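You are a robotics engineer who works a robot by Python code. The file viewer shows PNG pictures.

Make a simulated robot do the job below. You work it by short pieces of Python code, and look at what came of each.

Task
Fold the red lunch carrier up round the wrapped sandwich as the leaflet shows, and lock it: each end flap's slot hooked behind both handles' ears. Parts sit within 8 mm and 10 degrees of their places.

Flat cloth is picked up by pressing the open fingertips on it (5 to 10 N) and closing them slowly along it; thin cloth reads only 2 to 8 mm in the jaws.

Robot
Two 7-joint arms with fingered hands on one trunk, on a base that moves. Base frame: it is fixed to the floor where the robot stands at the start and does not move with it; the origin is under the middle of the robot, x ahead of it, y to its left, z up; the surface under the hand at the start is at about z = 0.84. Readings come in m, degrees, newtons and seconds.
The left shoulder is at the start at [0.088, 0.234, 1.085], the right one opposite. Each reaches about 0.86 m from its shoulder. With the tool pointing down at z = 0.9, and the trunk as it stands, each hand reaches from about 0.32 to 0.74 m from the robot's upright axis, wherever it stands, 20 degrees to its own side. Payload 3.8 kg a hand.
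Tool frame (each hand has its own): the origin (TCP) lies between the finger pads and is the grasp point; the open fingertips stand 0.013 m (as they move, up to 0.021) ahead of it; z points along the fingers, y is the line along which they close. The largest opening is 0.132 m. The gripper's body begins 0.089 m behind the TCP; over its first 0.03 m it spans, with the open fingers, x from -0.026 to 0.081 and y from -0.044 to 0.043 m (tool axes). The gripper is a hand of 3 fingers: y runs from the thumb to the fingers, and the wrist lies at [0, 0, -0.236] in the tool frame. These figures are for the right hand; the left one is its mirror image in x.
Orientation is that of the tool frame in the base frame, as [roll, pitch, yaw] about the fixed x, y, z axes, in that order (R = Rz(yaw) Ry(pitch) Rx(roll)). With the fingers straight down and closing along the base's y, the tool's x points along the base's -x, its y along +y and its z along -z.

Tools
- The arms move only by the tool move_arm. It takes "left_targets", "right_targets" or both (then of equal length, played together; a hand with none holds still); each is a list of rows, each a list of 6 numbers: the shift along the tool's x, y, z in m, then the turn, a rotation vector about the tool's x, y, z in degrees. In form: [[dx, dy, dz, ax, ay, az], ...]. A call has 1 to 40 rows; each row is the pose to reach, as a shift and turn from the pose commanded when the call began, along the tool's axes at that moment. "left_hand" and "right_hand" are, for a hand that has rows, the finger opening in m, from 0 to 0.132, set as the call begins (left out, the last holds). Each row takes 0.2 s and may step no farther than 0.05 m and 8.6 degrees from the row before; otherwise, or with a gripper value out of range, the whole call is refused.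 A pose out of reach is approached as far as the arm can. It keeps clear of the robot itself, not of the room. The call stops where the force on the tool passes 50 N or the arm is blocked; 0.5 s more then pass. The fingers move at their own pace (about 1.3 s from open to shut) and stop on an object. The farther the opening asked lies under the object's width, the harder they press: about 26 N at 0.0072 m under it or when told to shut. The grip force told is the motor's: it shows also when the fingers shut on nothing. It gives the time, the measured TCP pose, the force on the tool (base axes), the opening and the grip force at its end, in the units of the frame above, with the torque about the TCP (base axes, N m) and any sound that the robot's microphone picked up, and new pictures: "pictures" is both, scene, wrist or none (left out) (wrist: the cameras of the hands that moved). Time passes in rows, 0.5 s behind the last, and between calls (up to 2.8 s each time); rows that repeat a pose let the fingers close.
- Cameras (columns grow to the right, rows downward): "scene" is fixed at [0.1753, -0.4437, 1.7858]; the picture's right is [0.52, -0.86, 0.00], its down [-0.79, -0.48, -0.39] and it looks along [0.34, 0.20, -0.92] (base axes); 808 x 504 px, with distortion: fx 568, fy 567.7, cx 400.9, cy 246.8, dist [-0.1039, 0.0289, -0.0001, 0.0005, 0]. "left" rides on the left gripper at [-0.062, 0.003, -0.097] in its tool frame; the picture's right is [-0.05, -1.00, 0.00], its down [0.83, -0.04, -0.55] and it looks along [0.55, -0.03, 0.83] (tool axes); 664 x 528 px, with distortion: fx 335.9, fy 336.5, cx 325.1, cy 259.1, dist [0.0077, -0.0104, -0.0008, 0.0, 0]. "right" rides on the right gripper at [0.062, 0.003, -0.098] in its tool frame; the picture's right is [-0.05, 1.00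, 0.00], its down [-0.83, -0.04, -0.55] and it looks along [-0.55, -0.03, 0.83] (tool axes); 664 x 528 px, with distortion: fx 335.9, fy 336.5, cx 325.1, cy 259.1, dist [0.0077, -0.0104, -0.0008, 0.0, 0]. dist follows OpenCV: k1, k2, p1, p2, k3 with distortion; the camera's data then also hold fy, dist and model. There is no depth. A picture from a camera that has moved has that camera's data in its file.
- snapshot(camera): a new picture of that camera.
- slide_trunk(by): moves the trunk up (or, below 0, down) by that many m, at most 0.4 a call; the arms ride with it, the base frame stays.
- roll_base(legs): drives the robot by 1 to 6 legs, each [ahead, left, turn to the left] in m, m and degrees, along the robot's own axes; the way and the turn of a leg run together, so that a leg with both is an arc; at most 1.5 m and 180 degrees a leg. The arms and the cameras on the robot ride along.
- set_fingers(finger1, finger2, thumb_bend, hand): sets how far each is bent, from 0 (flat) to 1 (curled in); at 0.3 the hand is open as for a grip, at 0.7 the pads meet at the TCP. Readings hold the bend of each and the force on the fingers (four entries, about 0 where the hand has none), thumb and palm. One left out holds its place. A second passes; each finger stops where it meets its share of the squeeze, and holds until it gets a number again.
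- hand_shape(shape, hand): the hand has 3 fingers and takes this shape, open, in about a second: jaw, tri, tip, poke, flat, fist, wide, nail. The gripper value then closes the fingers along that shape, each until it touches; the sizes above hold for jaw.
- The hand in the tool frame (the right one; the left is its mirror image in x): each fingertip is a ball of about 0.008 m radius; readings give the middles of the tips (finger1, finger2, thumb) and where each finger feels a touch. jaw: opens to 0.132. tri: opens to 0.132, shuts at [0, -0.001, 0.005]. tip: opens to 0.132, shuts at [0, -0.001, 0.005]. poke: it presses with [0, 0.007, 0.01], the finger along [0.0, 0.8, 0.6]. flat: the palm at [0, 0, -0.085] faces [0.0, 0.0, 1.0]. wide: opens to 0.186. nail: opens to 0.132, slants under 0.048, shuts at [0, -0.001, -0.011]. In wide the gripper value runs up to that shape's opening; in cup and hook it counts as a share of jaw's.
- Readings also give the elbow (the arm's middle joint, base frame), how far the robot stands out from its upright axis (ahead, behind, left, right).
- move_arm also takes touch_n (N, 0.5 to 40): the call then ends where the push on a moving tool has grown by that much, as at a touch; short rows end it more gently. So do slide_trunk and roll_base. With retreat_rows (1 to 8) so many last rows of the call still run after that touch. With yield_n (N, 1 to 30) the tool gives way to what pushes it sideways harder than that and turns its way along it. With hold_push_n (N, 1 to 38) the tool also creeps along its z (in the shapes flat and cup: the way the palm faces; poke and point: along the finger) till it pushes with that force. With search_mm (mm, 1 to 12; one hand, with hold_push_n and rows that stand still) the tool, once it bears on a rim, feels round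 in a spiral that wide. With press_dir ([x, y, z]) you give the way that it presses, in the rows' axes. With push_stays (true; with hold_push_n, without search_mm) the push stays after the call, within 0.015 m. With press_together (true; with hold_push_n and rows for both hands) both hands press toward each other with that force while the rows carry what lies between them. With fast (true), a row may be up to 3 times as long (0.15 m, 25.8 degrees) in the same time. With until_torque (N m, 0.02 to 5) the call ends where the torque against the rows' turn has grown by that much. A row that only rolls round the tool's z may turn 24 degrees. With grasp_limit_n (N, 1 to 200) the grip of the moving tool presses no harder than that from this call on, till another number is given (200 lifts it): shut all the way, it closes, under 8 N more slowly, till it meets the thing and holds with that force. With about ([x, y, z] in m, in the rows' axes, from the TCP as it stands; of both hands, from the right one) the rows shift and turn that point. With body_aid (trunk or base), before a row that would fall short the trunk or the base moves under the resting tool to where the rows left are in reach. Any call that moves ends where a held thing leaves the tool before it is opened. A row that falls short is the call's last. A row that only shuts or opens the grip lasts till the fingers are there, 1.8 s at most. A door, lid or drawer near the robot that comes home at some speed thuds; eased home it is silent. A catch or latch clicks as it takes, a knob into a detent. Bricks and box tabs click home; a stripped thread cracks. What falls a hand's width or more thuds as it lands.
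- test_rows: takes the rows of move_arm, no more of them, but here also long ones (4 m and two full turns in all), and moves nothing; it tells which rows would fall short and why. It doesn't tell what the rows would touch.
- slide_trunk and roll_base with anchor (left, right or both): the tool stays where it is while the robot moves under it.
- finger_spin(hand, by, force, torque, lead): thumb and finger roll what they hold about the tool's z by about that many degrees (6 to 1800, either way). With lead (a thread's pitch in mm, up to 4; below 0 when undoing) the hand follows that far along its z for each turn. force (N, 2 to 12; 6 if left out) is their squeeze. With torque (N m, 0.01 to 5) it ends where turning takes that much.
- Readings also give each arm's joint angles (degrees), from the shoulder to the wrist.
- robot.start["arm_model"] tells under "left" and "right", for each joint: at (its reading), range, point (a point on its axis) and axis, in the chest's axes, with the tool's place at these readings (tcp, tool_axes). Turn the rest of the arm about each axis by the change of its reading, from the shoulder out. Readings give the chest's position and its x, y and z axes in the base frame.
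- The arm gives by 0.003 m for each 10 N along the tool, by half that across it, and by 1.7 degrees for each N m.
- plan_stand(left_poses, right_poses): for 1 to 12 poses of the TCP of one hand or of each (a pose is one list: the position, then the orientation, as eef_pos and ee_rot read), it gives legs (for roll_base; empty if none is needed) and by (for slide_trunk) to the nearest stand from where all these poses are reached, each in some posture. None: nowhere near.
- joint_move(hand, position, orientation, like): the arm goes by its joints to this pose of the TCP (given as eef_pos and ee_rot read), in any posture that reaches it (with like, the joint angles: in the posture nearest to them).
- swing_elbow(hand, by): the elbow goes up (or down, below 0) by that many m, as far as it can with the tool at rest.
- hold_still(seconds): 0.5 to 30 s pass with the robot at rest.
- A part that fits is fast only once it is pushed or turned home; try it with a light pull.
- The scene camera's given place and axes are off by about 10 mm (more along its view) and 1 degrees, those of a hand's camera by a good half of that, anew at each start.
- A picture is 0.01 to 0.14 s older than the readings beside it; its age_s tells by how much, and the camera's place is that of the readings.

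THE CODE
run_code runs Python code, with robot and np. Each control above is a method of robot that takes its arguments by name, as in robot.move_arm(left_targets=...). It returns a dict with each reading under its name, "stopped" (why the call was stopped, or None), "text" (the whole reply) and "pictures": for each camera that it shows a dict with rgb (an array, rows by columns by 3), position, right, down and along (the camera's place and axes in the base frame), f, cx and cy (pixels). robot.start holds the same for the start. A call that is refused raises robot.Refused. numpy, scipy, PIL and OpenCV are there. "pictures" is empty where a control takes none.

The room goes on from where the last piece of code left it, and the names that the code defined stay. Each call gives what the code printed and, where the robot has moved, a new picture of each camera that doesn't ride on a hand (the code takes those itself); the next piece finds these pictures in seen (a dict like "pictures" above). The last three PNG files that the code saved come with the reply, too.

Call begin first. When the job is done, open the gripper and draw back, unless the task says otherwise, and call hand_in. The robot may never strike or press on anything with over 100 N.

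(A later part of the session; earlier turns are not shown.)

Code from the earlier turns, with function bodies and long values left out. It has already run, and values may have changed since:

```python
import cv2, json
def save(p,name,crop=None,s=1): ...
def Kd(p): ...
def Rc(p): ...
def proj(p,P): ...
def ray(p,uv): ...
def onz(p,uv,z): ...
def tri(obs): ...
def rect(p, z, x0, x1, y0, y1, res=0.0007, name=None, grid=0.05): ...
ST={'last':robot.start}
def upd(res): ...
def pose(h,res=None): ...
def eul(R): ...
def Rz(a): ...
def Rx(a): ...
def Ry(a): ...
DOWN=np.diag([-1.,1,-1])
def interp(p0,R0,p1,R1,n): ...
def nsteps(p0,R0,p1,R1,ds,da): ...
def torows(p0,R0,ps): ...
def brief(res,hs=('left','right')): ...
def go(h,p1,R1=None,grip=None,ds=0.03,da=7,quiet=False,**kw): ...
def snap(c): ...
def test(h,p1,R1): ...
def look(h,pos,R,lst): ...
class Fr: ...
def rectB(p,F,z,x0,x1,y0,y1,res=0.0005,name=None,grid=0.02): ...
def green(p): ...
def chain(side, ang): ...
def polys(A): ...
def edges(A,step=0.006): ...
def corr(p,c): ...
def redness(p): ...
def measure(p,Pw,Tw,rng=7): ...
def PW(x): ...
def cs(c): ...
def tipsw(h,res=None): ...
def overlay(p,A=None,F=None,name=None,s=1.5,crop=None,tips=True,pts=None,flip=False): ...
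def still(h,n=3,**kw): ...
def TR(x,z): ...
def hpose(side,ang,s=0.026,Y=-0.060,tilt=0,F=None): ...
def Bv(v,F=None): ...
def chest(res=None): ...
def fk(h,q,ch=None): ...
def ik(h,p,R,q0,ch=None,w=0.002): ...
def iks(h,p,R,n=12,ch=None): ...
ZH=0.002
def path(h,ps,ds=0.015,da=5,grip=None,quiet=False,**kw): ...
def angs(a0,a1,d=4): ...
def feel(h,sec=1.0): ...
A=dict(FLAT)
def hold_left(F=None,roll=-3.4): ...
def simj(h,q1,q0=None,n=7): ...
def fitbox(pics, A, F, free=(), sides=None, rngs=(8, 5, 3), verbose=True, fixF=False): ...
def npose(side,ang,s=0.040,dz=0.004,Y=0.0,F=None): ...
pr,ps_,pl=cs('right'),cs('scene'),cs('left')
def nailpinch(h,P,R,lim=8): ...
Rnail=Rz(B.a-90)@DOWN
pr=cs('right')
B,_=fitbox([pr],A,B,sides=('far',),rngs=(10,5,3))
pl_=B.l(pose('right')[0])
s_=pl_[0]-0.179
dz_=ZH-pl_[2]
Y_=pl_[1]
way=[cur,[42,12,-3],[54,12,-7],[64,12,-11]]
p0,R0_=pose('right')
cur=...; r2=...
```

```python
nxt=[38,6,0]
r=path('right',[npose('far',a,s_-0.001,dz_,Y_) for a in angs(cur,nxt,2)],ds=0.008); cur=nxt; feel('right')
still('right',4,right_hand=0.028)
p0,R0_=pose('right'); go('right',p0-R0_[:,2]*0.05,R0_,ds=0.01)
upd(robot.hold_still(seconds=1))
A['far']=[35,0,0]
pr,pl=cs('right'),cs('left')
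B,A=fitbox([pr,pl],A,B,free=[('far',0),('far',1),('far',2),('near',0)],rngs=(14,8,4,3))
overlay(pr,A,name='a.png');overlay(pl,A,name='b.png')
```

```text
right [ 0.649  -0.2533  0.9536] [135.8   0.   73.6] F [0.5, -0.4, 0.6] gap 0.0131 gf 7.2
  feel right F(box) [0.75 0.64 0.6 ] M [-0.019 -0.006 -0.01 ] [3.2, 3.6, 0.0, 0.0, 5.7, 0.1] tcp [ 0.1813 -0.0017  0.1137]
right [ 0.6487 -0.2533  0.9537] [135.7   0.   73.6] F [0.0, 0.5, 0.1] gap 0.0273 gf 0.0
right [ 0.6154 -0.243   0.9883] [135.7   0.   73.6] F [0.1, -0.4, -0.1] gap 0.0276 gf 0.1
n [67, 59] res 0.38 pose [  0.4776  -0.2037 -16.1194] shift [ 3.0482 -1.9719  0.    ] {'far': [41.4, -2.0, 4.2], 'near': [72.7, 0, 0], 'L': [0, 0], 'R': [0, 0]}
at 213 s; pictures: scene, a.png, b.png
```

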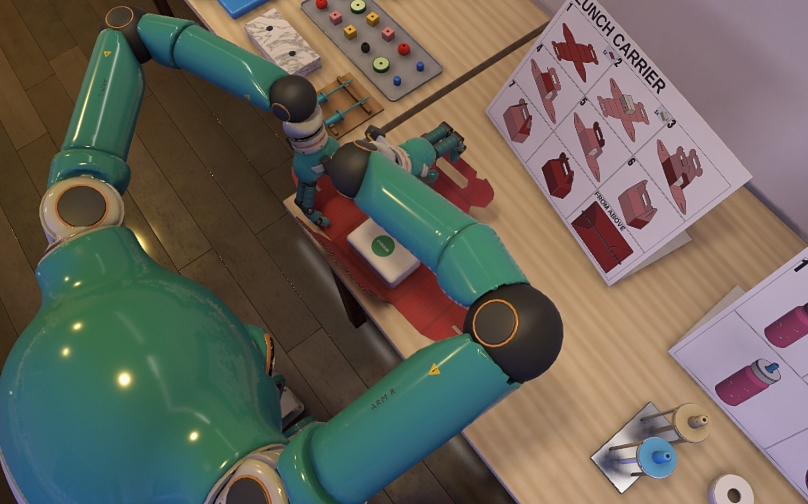

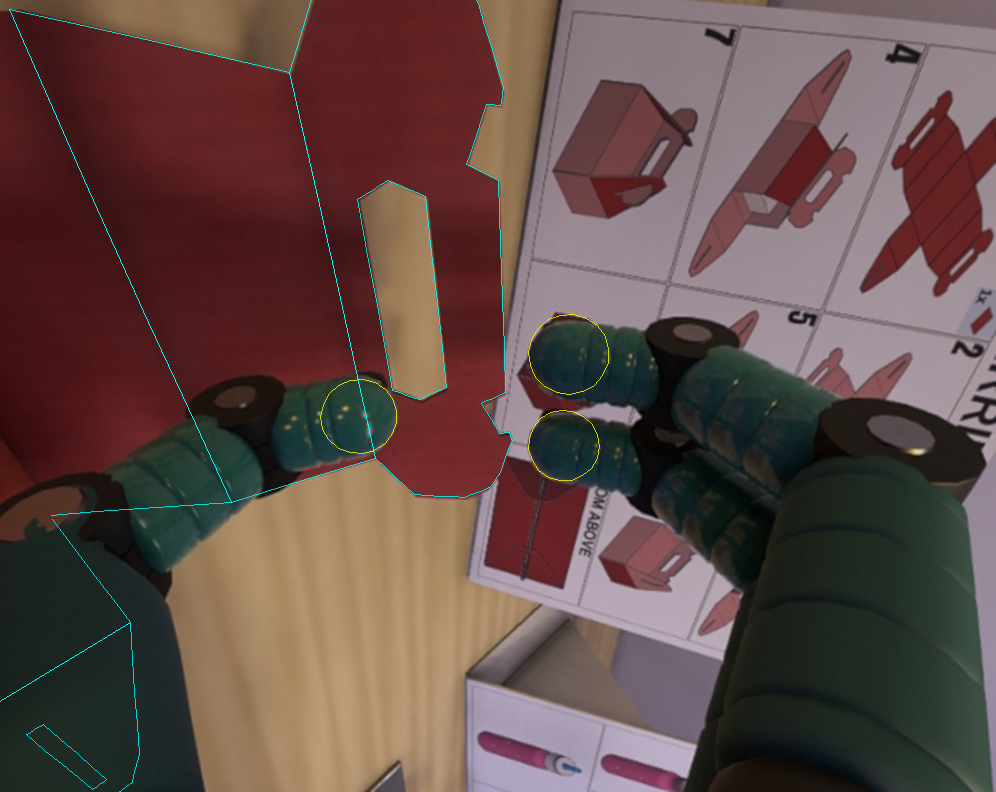

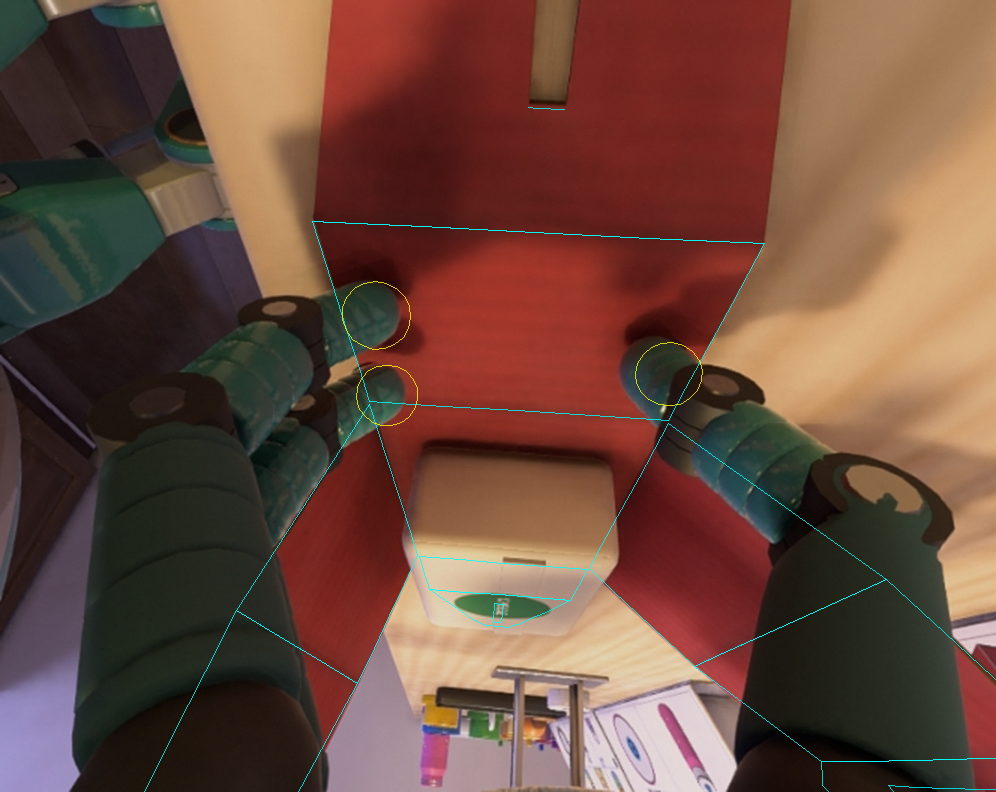

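```python
hold_left()
go('right',B.w([0.14,-0.08,0.22]),B.R@TR([0,1,0],[0.4,0,-0.9]))
res=upd(robot.hand_shape(shape='jaw',hand='right')); still('right',4,right_hand=0.05)
print(ST['last']['right_joint angles'])
pf,Rf=hpose('far',[41,0,0],Y=-0.066,tilt=0)
pm=pf+Bv([-0.02,-0.06,0.13])
q,e,m=ik('right',pm,Rf,np.array([108,57,-115,70,-141,-68,19.])); print(np.round(q),e,m); simj('right',q); qm=q
for a in ([41,0,0],[70,10,-10],[108,10,-10],[85,85,-85]):
    q,e,m=ik('right',*hpose('far',a,Y=-0.066),q); print(a,np.round(q),round(m)); simj('right',q,q,1)
```

```text
left [ 0.5124 -0.086   0.8591] [ 176.6  -19.9 -106.4] F [-1.1, 0.5, 6.3] gap 0.0548 gf 0.1
[[-0.0345  0.1328  0.0121]
 [-0.0344  0.111   0.0197]
 [ 0.0373  0.1203  0.0132]] [3.5, 0.1, 0.1, 0.0, 1.7, 0.0]
right [ 0.5918 -0.3196  1.0606] [156.    0.1  74.2] F [-0.6, 0.4, -0.4] gap 0.0276 gf 0.0
right [ 0.5919 -0.3196  1.0605] [156.    0.1  74.2] F [-0.5, -0.4, -0.1] gap 0.0504 gf 0.1
[143.7, 57.2, -91.4, 98.3, -81.9, 80.0, -110.5]
[ 123.   75. -111.   82. -150.  -68.   26.] 0.00016449259002037384 13.965202318904119
tcp [ 0.1414 -0.0784  0.2199] wrist [ 0.0451 -0.079   0.4357] elbow [-0.092  -0.3446  0.426 ] rack 0.329
tcp [ 0.2283 -0.0586  0.233 ] wrist [ 0.08   -0.1182  0.4071] elbow [-0.091  -0.3636  0.4088] rack 0.306
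tcp [ 0.2862 -0.0539  0.2622] wrist [ 0.1087 -0.1615  0.3752] elbow [-0.0924 -0.3822  0.3919] rack 0.285
tcp [ 0.3044 -0.0575  0.2882] wrist [ 0.1303 -0.2082  0.3409] elbow [-0.0962 -0.4004  0.3756] rack 0.262
tcp [ 0.2824 -0.0665  0.2944] wrist [ 0.1441 -0.2578  0.3052] elbow [-0.1024 -0.4181  0.3599] rack 0.231
tcp [ 0.2267 -0.086   0.2741] wrist [ 0.1497 -0.3094  0.2691] elbow [-0.1108 -0.435   0.3452] rack 0.194
tcp [ 0.147  -0.126   0.2337] wrist [ 0.1469 -0.3623  0.2337] elbow [-0.1213 -0.4512  0.3317] rack 0.151
[41, 0, 0] [ 111.   59. -115.   73. -142.  -67.   10.] 22
tcp [ 0.167  -0.066   0.1037] wrist [ 0.1669 -0.3023  0.1037] elbow [-0.0656 -0.3967  0.2664] rack 0.158
[70, 10, -10] [ 115.   74. -112.   98. -145.  -55.  -20.] 19
tcp [ 0.0931 -0.066   0.1503] wrist [ 0.093  -0.3023  0.1503] elbow [-0.1145 -0.4525  0.3045] rack 0.157
[108, 10, -10] [ 109.   86. -107.  121. -146.  -44.  -66.] 18
tcp [-0.0074 -0.066   0.1454] wrist [-0.0074 -0.3023  0.1453] elbow [-0.1707 -0.4983  0.3013] rack 0.180
[85, 85, -85] [ 106.   82. -109.  116. -145.  -47.  -48.] 19
tcp [ 0.0003 -0.066   0.1079] wrist [ 0.0002 -0.3023  0.1078] elbow [-0.1523 -0.4886  0.2852] rack 0.171
at 221 s; pictures: scene
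```

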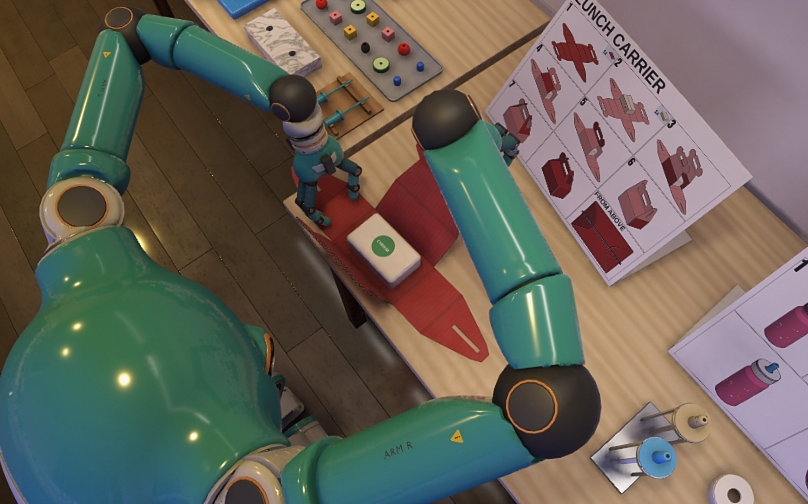

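```python
pm=pf+Bv([-0.01,-0.03,0.13]); q,e,m=ik('right',pm,Rf,qm)
res=upd(robot.joint_move(hand='right',position=list(pm),orientation=eul(Rf),like=list(q))); brief(res); print(res['right_joint angles'])
pa,_=hpose('far',[41,0,0],s=0.09,Y=-0.095)
go('right',pa,Rf,ds=0.02)
upd(robot.hold_still(seconds=1))
pr,pl,ps_=cs('right'),cs('left'),cs('scene')
B,A=fitbox([pr,pl,ps_],A,B,free=[('far',0),('far',1),('far',2),('near',0)],rngs=(8,4,3))
overlay(pr,A,name='a.png'); print(ST['last']['right_joint angles'],B.l(ST['last']['right_elbow']))
```

```text
left [ 0.5123 -0.0861  0.8593] [ 176.6  -20.3 -106.3] F [0.6, 0.0, 6.0] gap 0.0548 gf 0.0
right [ 0.6035 -0.3405  1.0731] [-90.  -41.3 -16.2] F [-0.3, -0.1, -0.5] gap 0.0501 gf 0.1
[124.6, 71.7, -112.0, 81.6, -147.8, -64.8, 25.1]
right [ 0.6574 -0.3506  0.9858] [-89.9 -40.9 -16.2] F [-0.3, -0.5, 0.8] gap 0.0501 gf 0.0
n [107, 56, 291] res 0.39 pose [  0.4768  -0.2057 -16.2896] shift [-0.2417 -2.1087  0.    ] {'far': [40.0, 6.0, -7.7], 'near': [74.1, 0, 0], 'L': [0, 0], 'R': [0, 0]}
[112.2, 56.6, -110.3, 57.8, -146.6, -74.7, 22.4] [-0.0519 -0.381   0.2613]
at 227 s; pictures: scene, a.png
```

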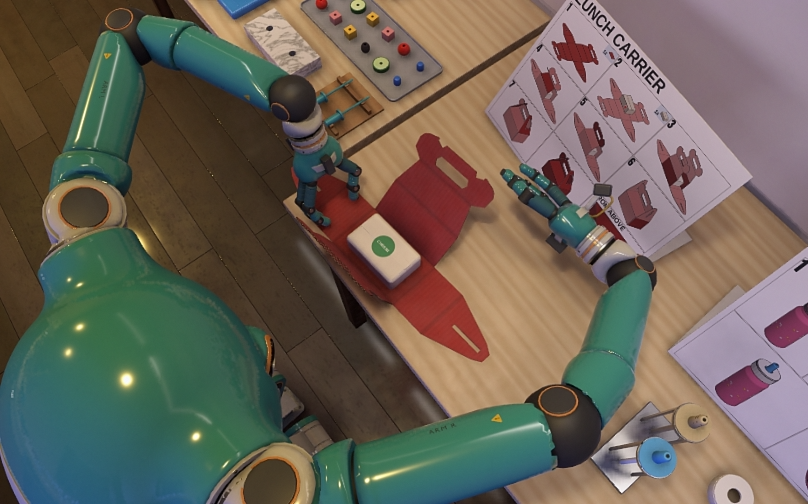

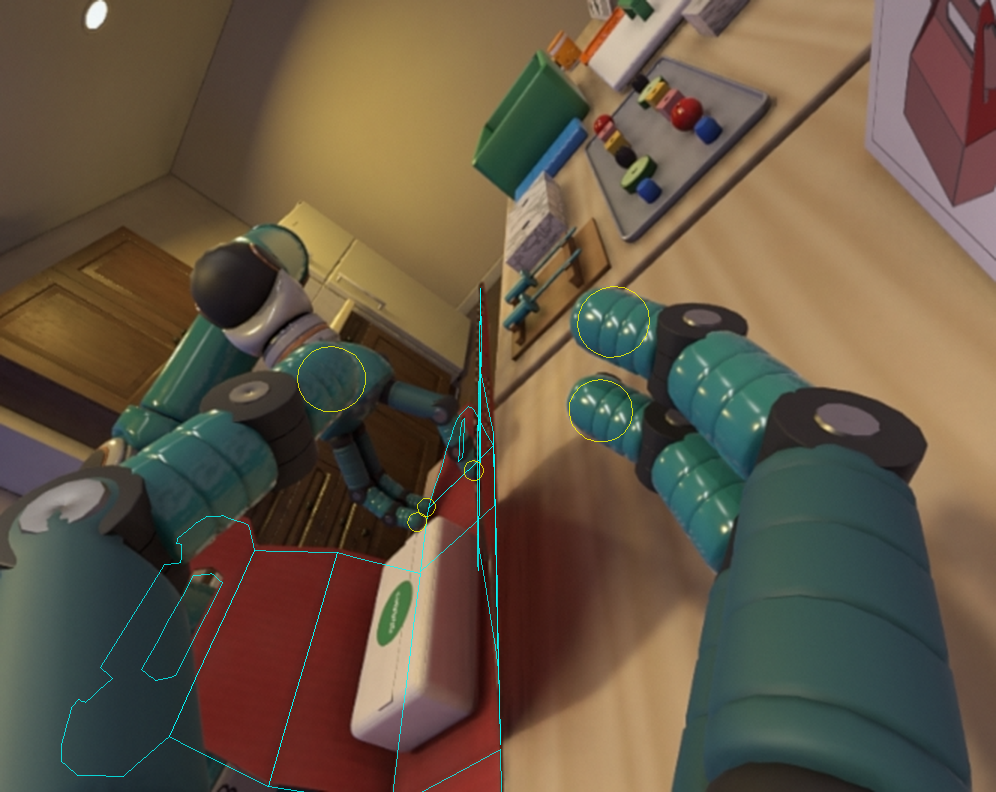

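```python
pf,Rf=hpose('far',[41,0,0],Y=-0.066)
go('right',hpose('far',[41,0,0],s=0.03,Y=-0.095)[0],Rf,ds=0.015)
go('right',pf,Rf,ds=0.01)
res=still('right',8,right_hand=0.0,grasp_limit_n=12); print(res['right_finger forces'],B.l(tipsw('right')))
cur=[41,0,0]
for nxt in ([65,17,5],[85,28,-5],[100,28,-15],[108,28,-18]):
    r=path('right',[hpose('far',a,Y=-0.066) for a in angs(cur,nxt,3)],ds=0.01,touch_n=6); cur=nxt; feel('right')
    if r['stopped']:break
A['far']=cur
overlay(cs('right'),A,name='a.png');overlay(cs('left'),A,name='b.png')
```

```text
right [ 0.6133 -0.3469  0.9462] [-90.  -40.9 -16.3] F [-0.3, 1.0, -0.4] gap 0.0501 gf 0.1
right [ 0.6182 -0.3158  0.943 ] [-90.  -40.9 -16.2] F [-0.5, 0.4, 0.0] gap 0.0501 gf 0.0
right [ 0.618  -0.3154  0.9432] [-90.  -40.9 -16.2] F [0.2, 1.3, 0.8] gap 0.0006 gf 11.9
[4.5, 5.0, 0.0, 0.0, 9.4, 0.1] [[ 0.18   -0.0615  0.1058]
 [ 0.1618 -0.0609  0.0894]
 [ 0.1616 -0.0626  0.1091]]
right [ 0.5435 -0.2946  0.9898] [-88.2 -87.  -18.2] F [-0.3, 1.4, -1.7] gap 0.0002 gf 11.8
  feel right F(box) [ 0.27  0.5  -1.8 ] M [ 0.016  0.015 -0.01 ] [5.9, 4.1, 0.0, 0.0, 10.0, 0.1] tcp [ 0.0891 -0.0667  0.1497]
right [ 0.4811 -0.2765  0.9923] [ 90.8 -71.9 163. ] F [-0.9, -1.3, 0.7] gap 0.0005 gf 11.8
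  feel right F(box) [ 0.33 -2.92  0.5 ] M [0.073 0.    0.   ] [5.2, 5.2, 0.0, 0.1, 10.1, 0.0] tcp [ 0.0242 -0.0667  0.1524]
right [ 0.4495 -0.2672  0.9812] [ 89.1 -66.9 164.7] F [-2.0, -2.9, 4.1] gap 0.0005 gf 11.4
  feel right F(box) [-1.46 -4.28  4.9 ] M [ 0.017 -0.058  0.01 ] [4.5, 7.2, 0.0, 0.0, 10.7, 0.0] tcp [-0.009  -0.0667  0.1412]
right [ 0.4333 -0.2612  0.9739] [ 90.1 -61.9 163.5] F [-1.2, -2.6, 3.7] gap 0.001 gf 11.9
  feel right F(box) [-1.03 -3.95  3.2 ] M [ 0.016 -0.089 -0.01 ] [4.1, 7.7, 0.0, 0.0, 10.5, 0.0] tcp [-0.0263 -0.0654  0.1339]
at 248 s; pictures: scene, a.png, b.png
```

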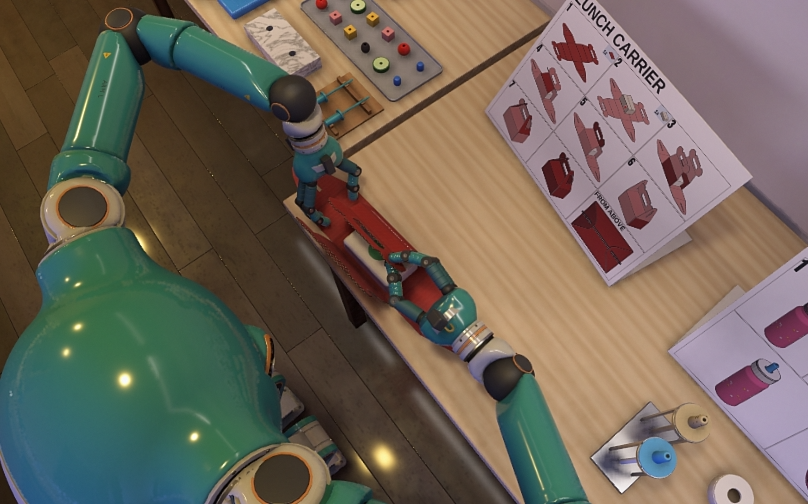

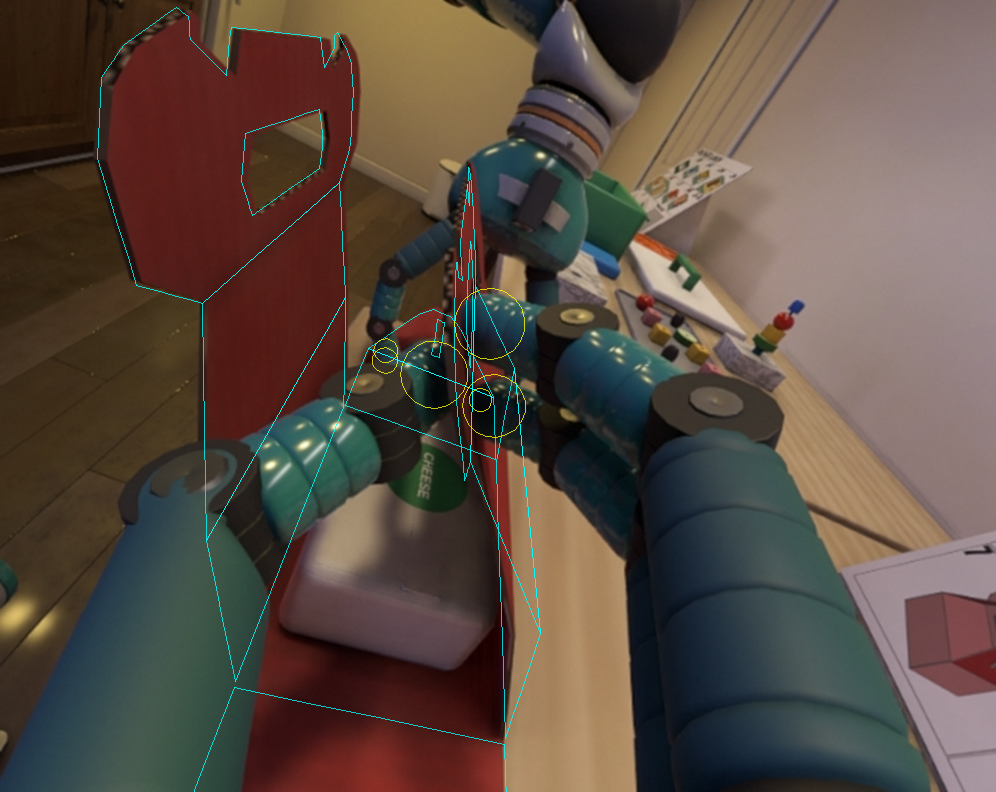

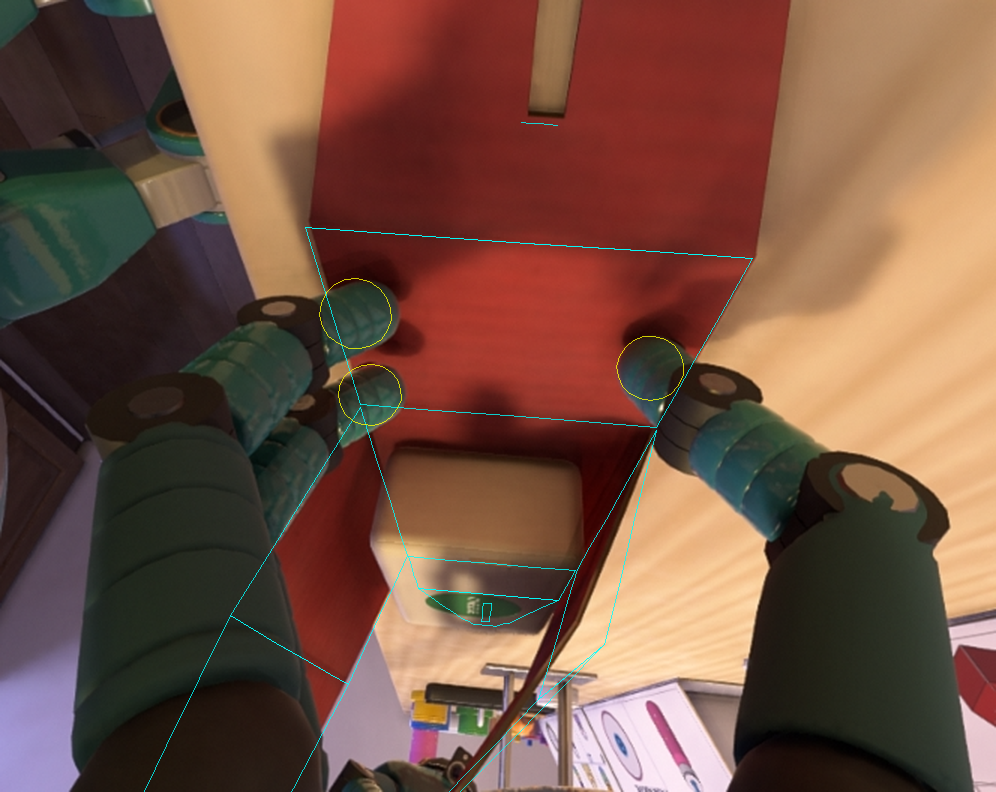

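```python
cur=[119,3,-4]
r=path('right',[hpose('far',a,s=0.023,Y=-0.066) for a in angs(cur,[86,3,-3],3)],ds=0.01,touch_n=8); feel('right')
still('right',4,right_hand=0.06)
p0,R0_=pose('right'); go('right',p0+Bv([-0.03,-0.05,0.0]),B.R@TR([0,0,1],[0,1,0]),ds=0.01)
upd(robot.hold_still(seconds=1))
A['far']=[86,2,0]
pr,pl,ps_=cs('right'),cs('left'),cs('scene')
B,A=fitbox([pr,pl,ps_],A,B,free=[('far',0),('far',1),('far',2),('near',0)],rngs=(12,8,4,3))
overlay(pr,A,name='a.png');overlay(pl,A,name='b.png');overlay(ps_,A,name='c.png',s=2.5,crop=(200,80,620,440))
```

```text
right [ 0.513  -0.2857  0.9935] [-89.5 -86.2 -16.5] F [-0.9, -2.6, 6.1] gap 0.0013 gf 12.0
  feel right F(box) [ 0.26 -4.09  6.7 ] M [ 0.028 -0.023 -0.02 ] [4.0, 6.2, 0.0, 0.1, 9.9, 0.1] tcp [ 0.0572 -0.0668  0.1535]
right [ 0.5124 -0.2854  0.994 ] [-89.5 -86.2 -16.3] F [0.1, -0.3, 0.2] gap 0.0595 gf 0.1
right [ 0.4722 -0.3249  0.9921] [-120.   -89.5   13.3] F [-0.8, 0.0, -0.6] gap 0.0595 gf 0.1
n [226, 67, 255] res 0.79 pose [  0.4772  -0.2047 -16.6222] shift [0.0488 1.061  0.    ] {'far': [82.9, 1.9, 12.7], 'near': [74.7, 0, 0], 'L': [0, 0], 'R': [0, 0]}
at 259 s; pictures: scene, a.png, b.png, c.png
```

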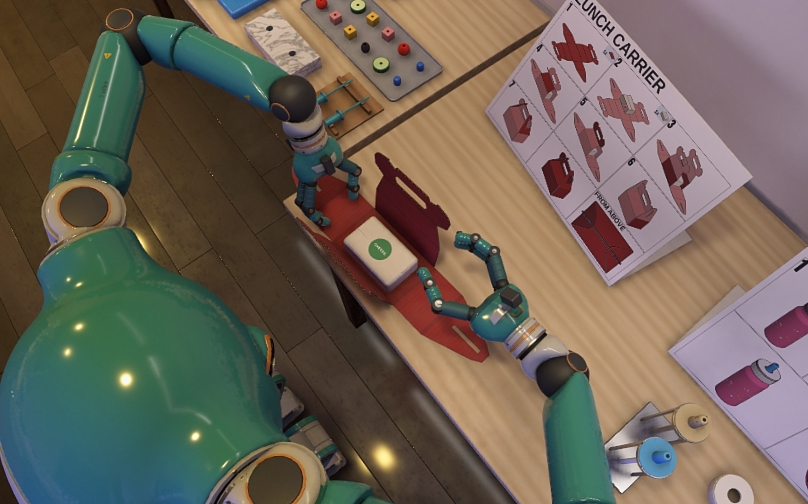

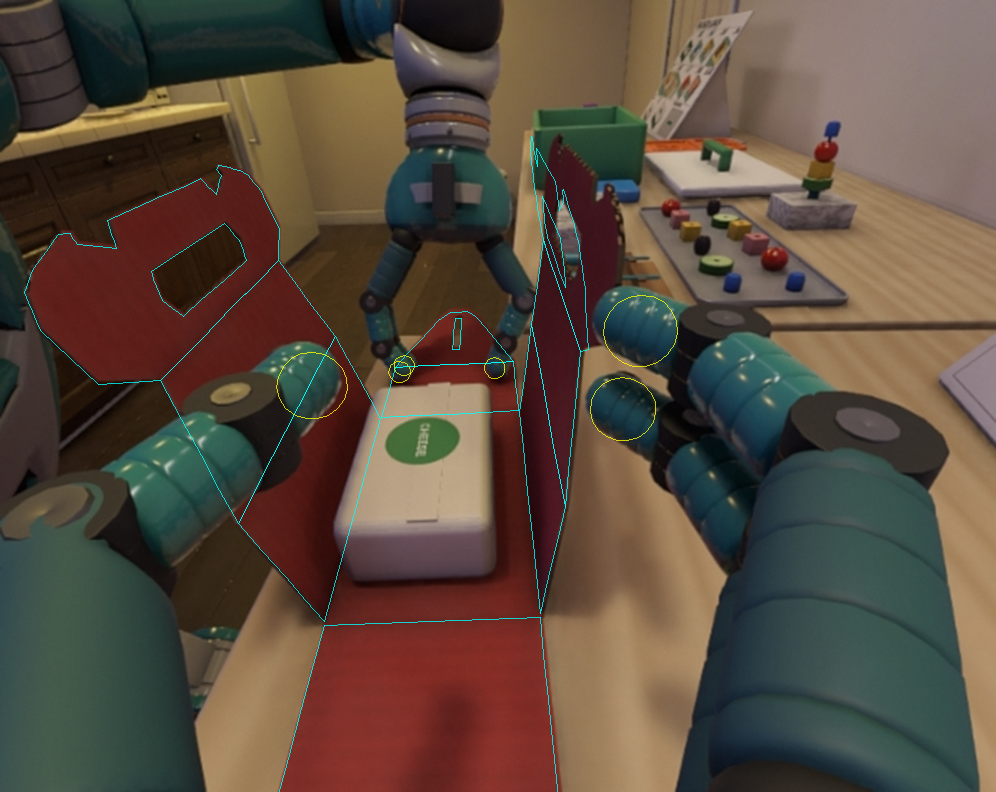

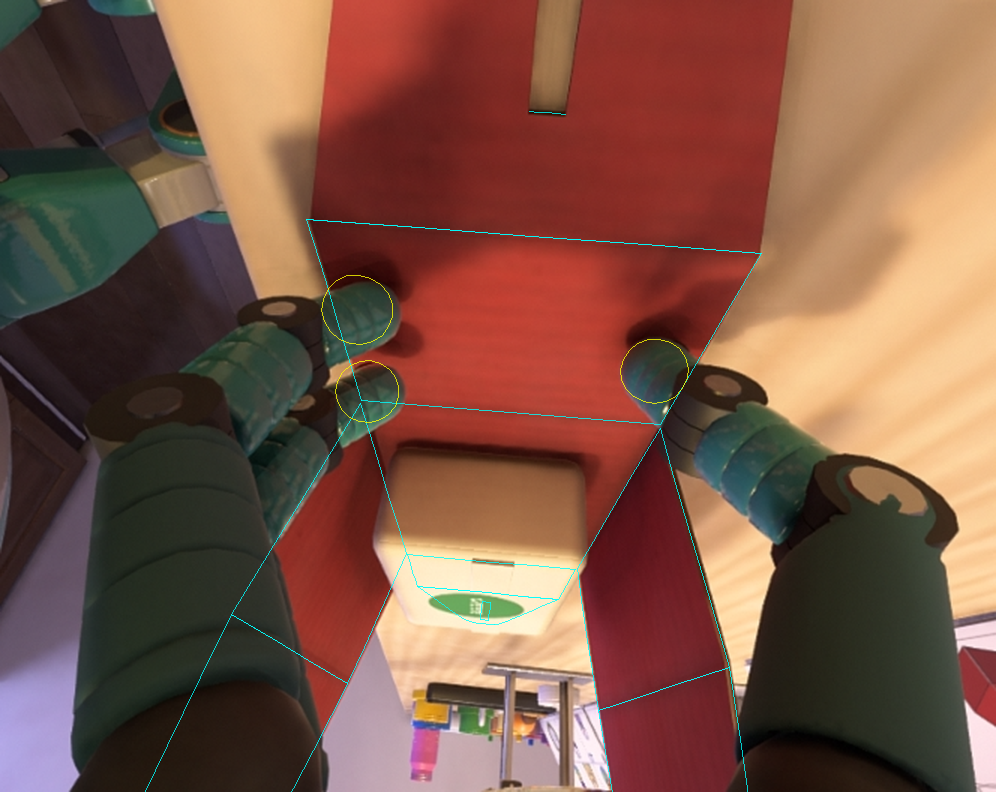

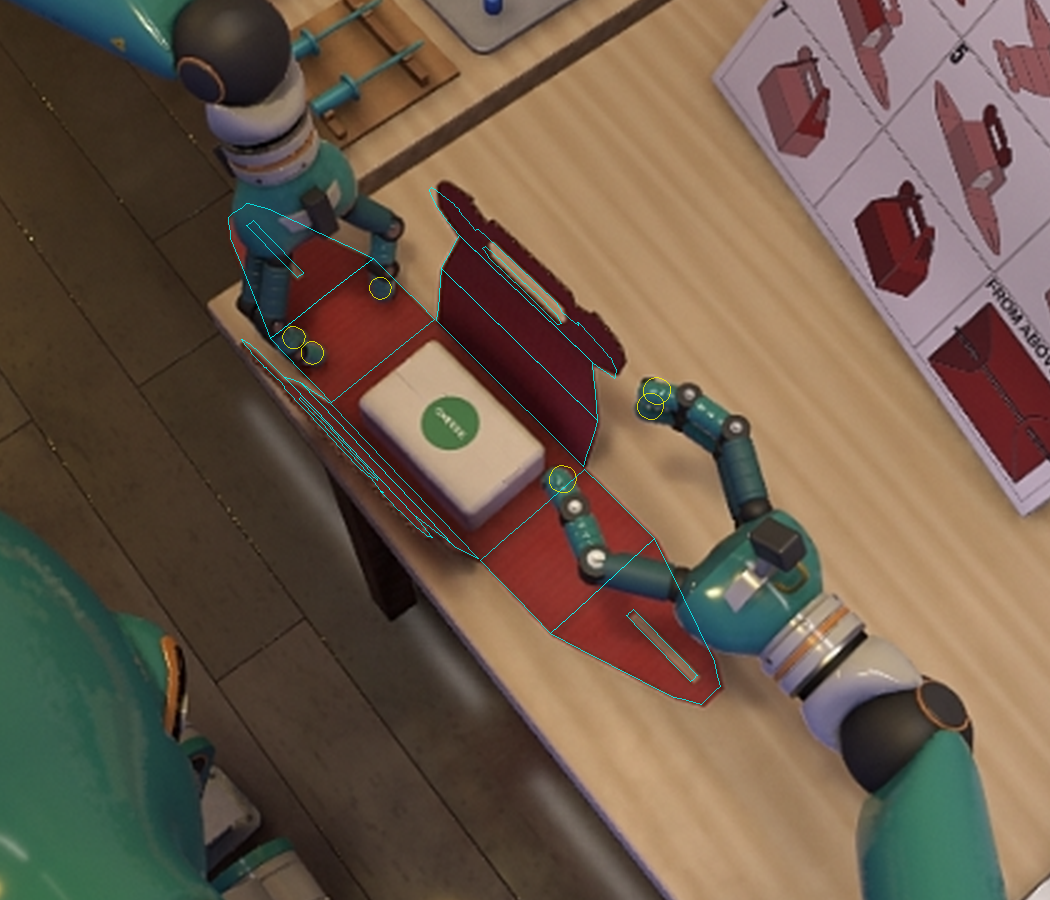

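```python
A['far']=[83,0,0]
def sticker(p,z=0.0425,F=None):
    F=F or B
    res=0.0005; I=np.asarray(rectB(p,F,z,-0.05,0.05,-0.05,0.05,res=res,grid=10)).astype(float)
    m=((I[...,1]>I[...,0]*1.15)&(I[...,1]>I[...,2]*1.1)).astype(np.uint8)
    m=cv2.morphologyEx(m,cv2.MORPH_CLOSE,np.ones((7,7))); n,lab,st,c=cv2.connectedComponentsWithStats(m); i=1+np.argmax(st[1:,4])
    return np.array([0.05-(st[i,1]+st[i,3]/2-.5)*res,0.05-(st[i,0]+st[i,2]/2-.5)*res])*1e3,st[i,2:4]*res*1e3
for p in (pr,ps_,pl): print(sticker(p))
rectB(ps_,B,0.0425,-0.08,0.08,-0.1,0.1,res=0.0003,name='a.png',grid=0.01)
rectB(pr,B,0.0425,-0.08,0.08,-0.1,0.1,res=0.0003,name='b.png',grid=0.01)
```

```text
(array([-7.75,  2.5 ]), array([39.5, 40. ]))
(array([-7.  , -2.75]), array([38. , 38.5]))
(array([ -6.5, -10.5]), array([40.5, 40.5]))
at 259 s; pictures: a.png, b.png
```

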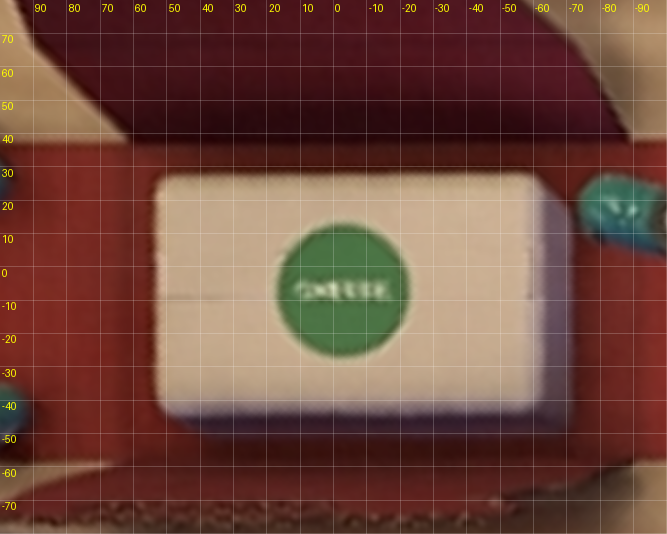

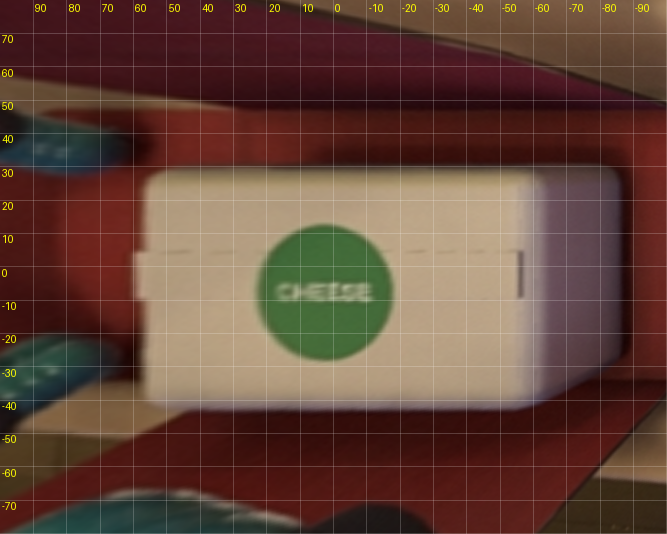

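```python
pf,Rf=hpose('far',[83,0,0],Y=-0.066)
go('right',pf+Bv([0,-0.045,0]),Rf,ds=0.015,grip=0.04)
go('right',pf,Rf,ds=0.01)
res=still('right',7,right_hand=0.0,grasp_limit_n=20); print(res['right_finger forces'],B.l(tipsw('right')))
cur=[83,0,0]
for nxt in ([100,16,24],[97,35,18]):
    r=path('right',[hpose('far',a,Y=-0.066) for a in angs(cur,nxt,3)],ds=0.01,touch_n=8); cur=nxt; feel('right')
    if r['stopped']:break
A['far']=cur
overlay(cs('right'),A,name='a.png');overlay(cs('left'),A,name='b.png')
```

```text
right [ 0.5105 -0.3301  0.9953] [-91.6 -83.4 -15. ] F [-0.2, -0.2, -0.1] gap 0.0403 gf 0.0
right [ 0.5256 -0.2871  0.9961] [-88.7 -83.1 -17.7] F [0.5, -0.1, -0.1] gap 0.039 gf 0.0
right [ 0.5259 -0.2866  0.9961] [-88.8 -83.  -17.7] F [0.6, 1.7, -0.1] gap 0.0 gf 20.0
[8.5, 8.4, 0.0, 0.0, 16.9, 0.0] [[ 0.0787 -0.0599  0.1666]
 [ 0.0757 -0.0594  0.1435]
 [ 0.0639 -0.0614  0.1571]]
right [ 0.4487 -0.2657  0.9806] [ 89.9 -40.  163.2] F [-0.9, 0.7, 2.5] gap 0.0001 gf 19.8
  feel right F(box) [-0.97  0.44  2.1 ] M [0.033 0.031 0.01 ] [10.4, 7.4, 0.0, 0.0, 17.2, 0.0] tcp [-0.0097 -0.0667  0.1407]
right [ 0.4383 -0.2638  0.9696] [ 89.9 -29.9 163.6] F [-3.5, -1.5, 4.6] gap 0.0001 gf 19.5
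  feel right F(box) [-2.23 -2.33  3.5 ] M [ 0.    0.   -0.02] [9.4, 9.7, 0.0, 0.1, 16.5, 0.0] tcp [-0.0203 -0.0678  0.1294]
at 273 s; pictures: scene, a.png, b.png
```

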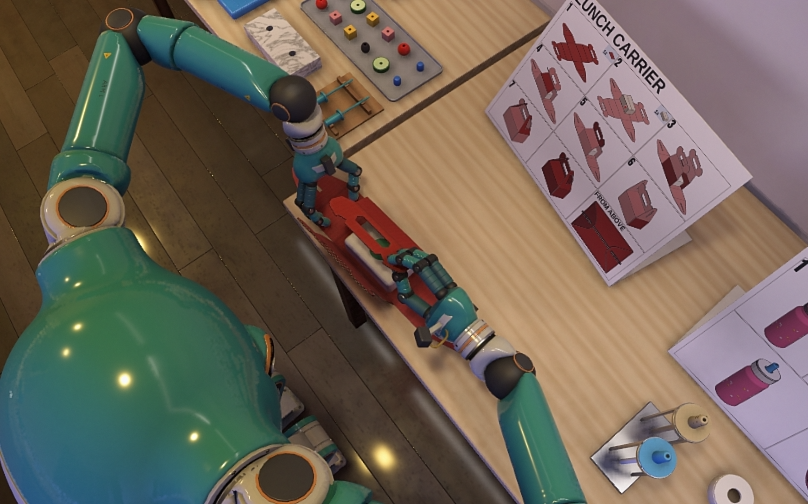

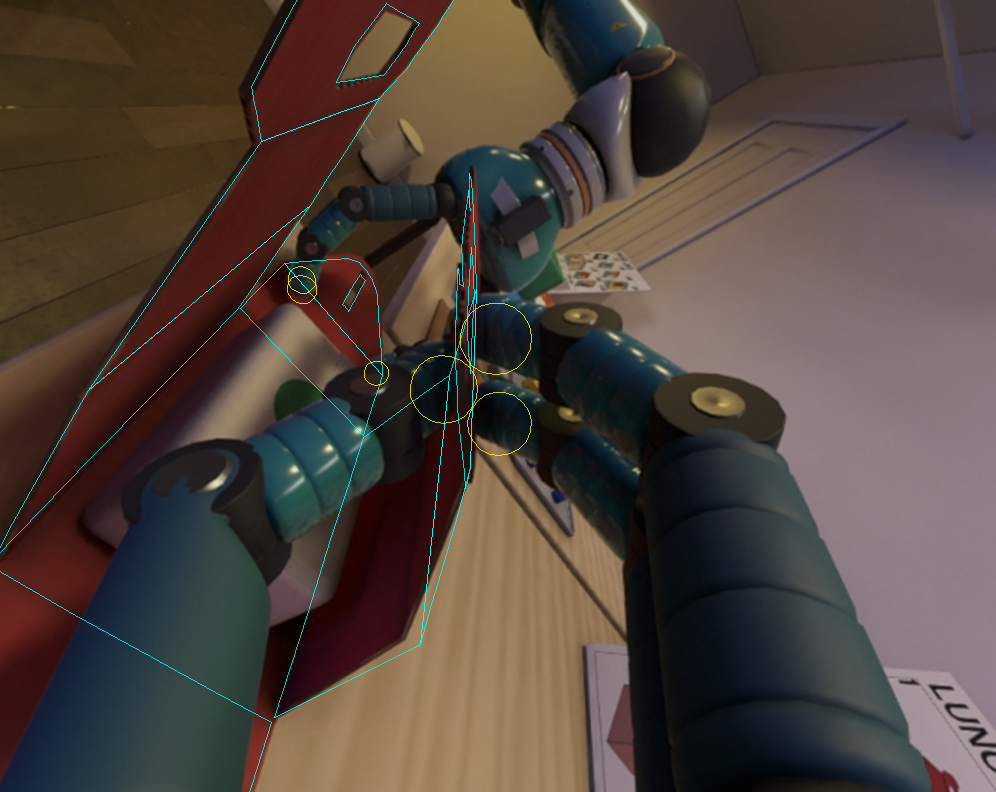

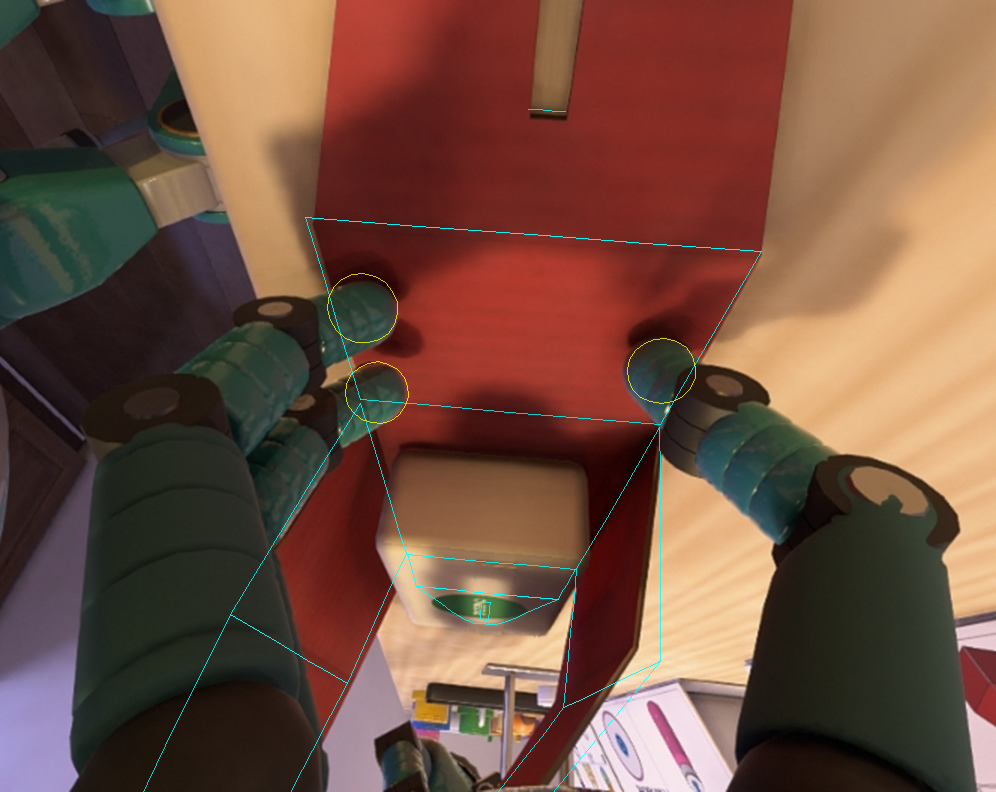

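```python
for nxt in ([93,55,0],[88,72,-30]):
    r=path('right',[hpose('far',a,Y=-0.066) for a in angs(cur,nxt,3)],ds=0.01,touch_n=8); cur=nxt; feel('right')
    if r['stopped']:break
A['far']=cur
overlay(cs('right'),A,name='a.png');overlay(cs('left'),A,name='b.png')
```

```text
right [ 0.4334 -0.2604  0.9572] [ 90.  -32.1 163.3] F [-2.5, -3.8, 3.4] gap 0.0007 gf 20.1
  feel right F(box) [-0.59 -3.62  3.  ] M [ 0.017 -0.057 -0.04 ] [8.8, 11.5, 0.1, 0.0, 18.4, 0.1] tcp [-0.0259 -0.0659  0.1171]
right [ 0.4409 -0.2615  0.951 ] [ 89.9 -49.7 163.3] F [-2.2, -4.4, 3.0] gap 0.0 gf 20.1
  feel right F(box) [-0.66 -3.74  3.1 ] M [ 0.022 -0.108 -0.04 ] [7.3, 13.0, 0.0, 0.0, 18.5, 0.1] tcp [-0.0184 -0.0649  0.1108]
at 279 s; pictures: scene, a.png, b.png
```

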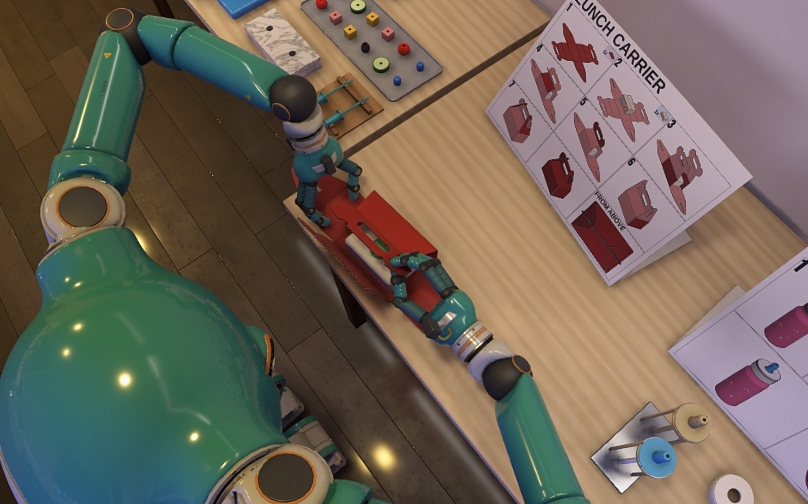

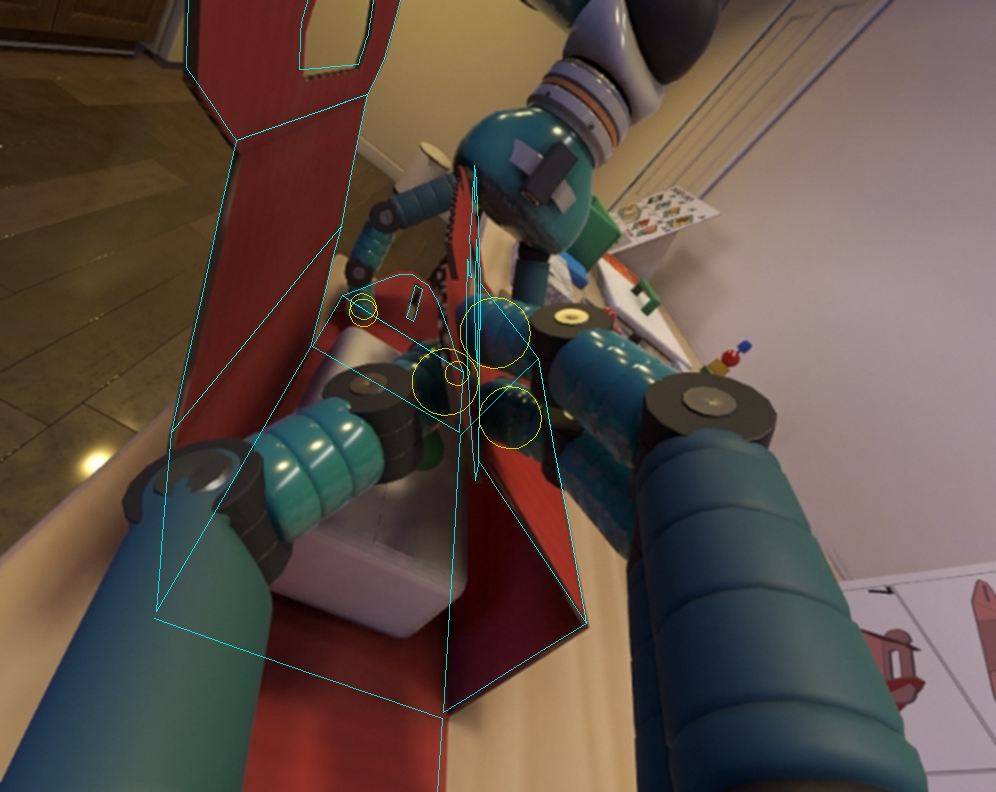

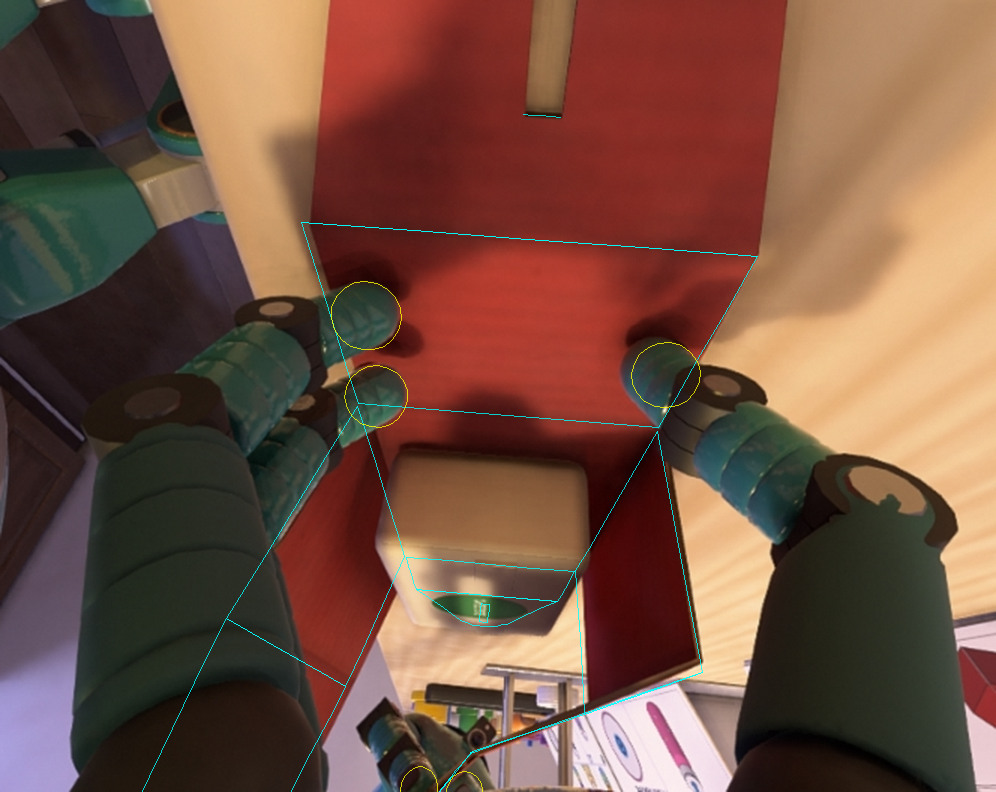

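```python
for nxt in ([88,80,-60],[88,86,-90]):
    r=path('right',[hpose('far',a,Y=-0.066) for a in angs(cur,nxt,3)],ds=0.01,touch_n=8); cur=nxt; feel('right')
    if r['stopped']:break
A['far']=cur
overlay(cs('right'),A,name='a.png')
if not r['stopped']:
    nxt=[85,57,-57]
    r=path('right',[hpose('far',a,Y=-0.066) for a in angs(cur,nxt,3)],ds=0.01,touch_n=8); cur=nxt; feel('right')
    still('right',4,right_hand=0.05)
    p0,R0_=pose('right'); go('right',p0+Bv([0,-0.05,0.0]),R0_,ds=0.01)
    go('right',B.w([-0.03,-0.13,0.15]),B.R@TR([0,0,1],[0,1,0]),ds=0.015,grip=0.08)
    upd(robot.hold_still(seconds=1))
    A['far']=[84,55,-55]
    pr,pl,ps_=cs('right'),cs('left'),cs('scene')
    B,A=fitbox([pr,pl,ps_],A,B,free=[('far',0),('far',1),('far',2),('near',0)],rngs=(12,8,4,3))
    overlay(pr,A,name='b.png');overlay(pl,A,name='c.png')
```

```text
right [ 0.4453 -0.265   0.9496] [ 90.1 -72.2 163.4] F [-0.6, -2.2, 2.4] gap 0.0 gf 20.2
  feel right F(box) [-0.36 -2.3   1.7 ] M [ 0.013 -0.08  -0.03 ] [6.9, 11.7, 0.0, 0.1, 18.1, 0.0] tcp [-0.0131 -0.0669  0.1095]
right [ 0.4528 -0.2668  0.9444] [-91.1 -84.2 -15.7] F [-1.1, -1.7, 2.5] gap 0.0 gf 20.3
  feel right F(box) [-0.83 -2.13  2.  ] M [-0.016 -0.015  0.   ] [7.8, 10.9, 0.0, 0.0, 19.3, 0.0] tcp [-0.0054 -0.0665  0.1043]
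right [ 0.4707 -0.2718  0.9742] [-88.4 -84.7 -18. ] F [0.3, -0.3, -0.4] gap 0.0 gf 19.8
  feel right F(box) [0.6  0.08 0.8 ] M [-0.006  0.019 -0.03 ] [8.2, 10.2, 0.0, 0.0, 18.2, 0.1] tcp [ 0.0129 -0.0661  0.1342]
right [ 0.4706 -0.2717  0.9743] [-88.6 -84.7 -17.8] F [-0.4, -0.3, 0.0] gap 0.0504 gf 0.1
right [ 0.4563 -0.3182  0.9735] [-88.9 -84.7 -17.5] F [1.0, -0.2, -0.3] gap 0.0504 gf 0.0
right [ 0.4138 -0.3196  0.9902] [ 89.9 -90.  163.5] F [0.0, 1.1, 0.9] gap 0.0781 gf 0.0
n [224, 70, 166] res 0.78 pose [  0.4791  -0.2053 -15.8431] shift [ 2.0538 -0.0419  0.    ] {'far': [84.7, 62.7, -86.2], 'near': [74.6, 0, 0], 'L': [0, 0], 'R': [0, 0]}
at 296 s; pictures: scene, a.png, b.png, c.png
```

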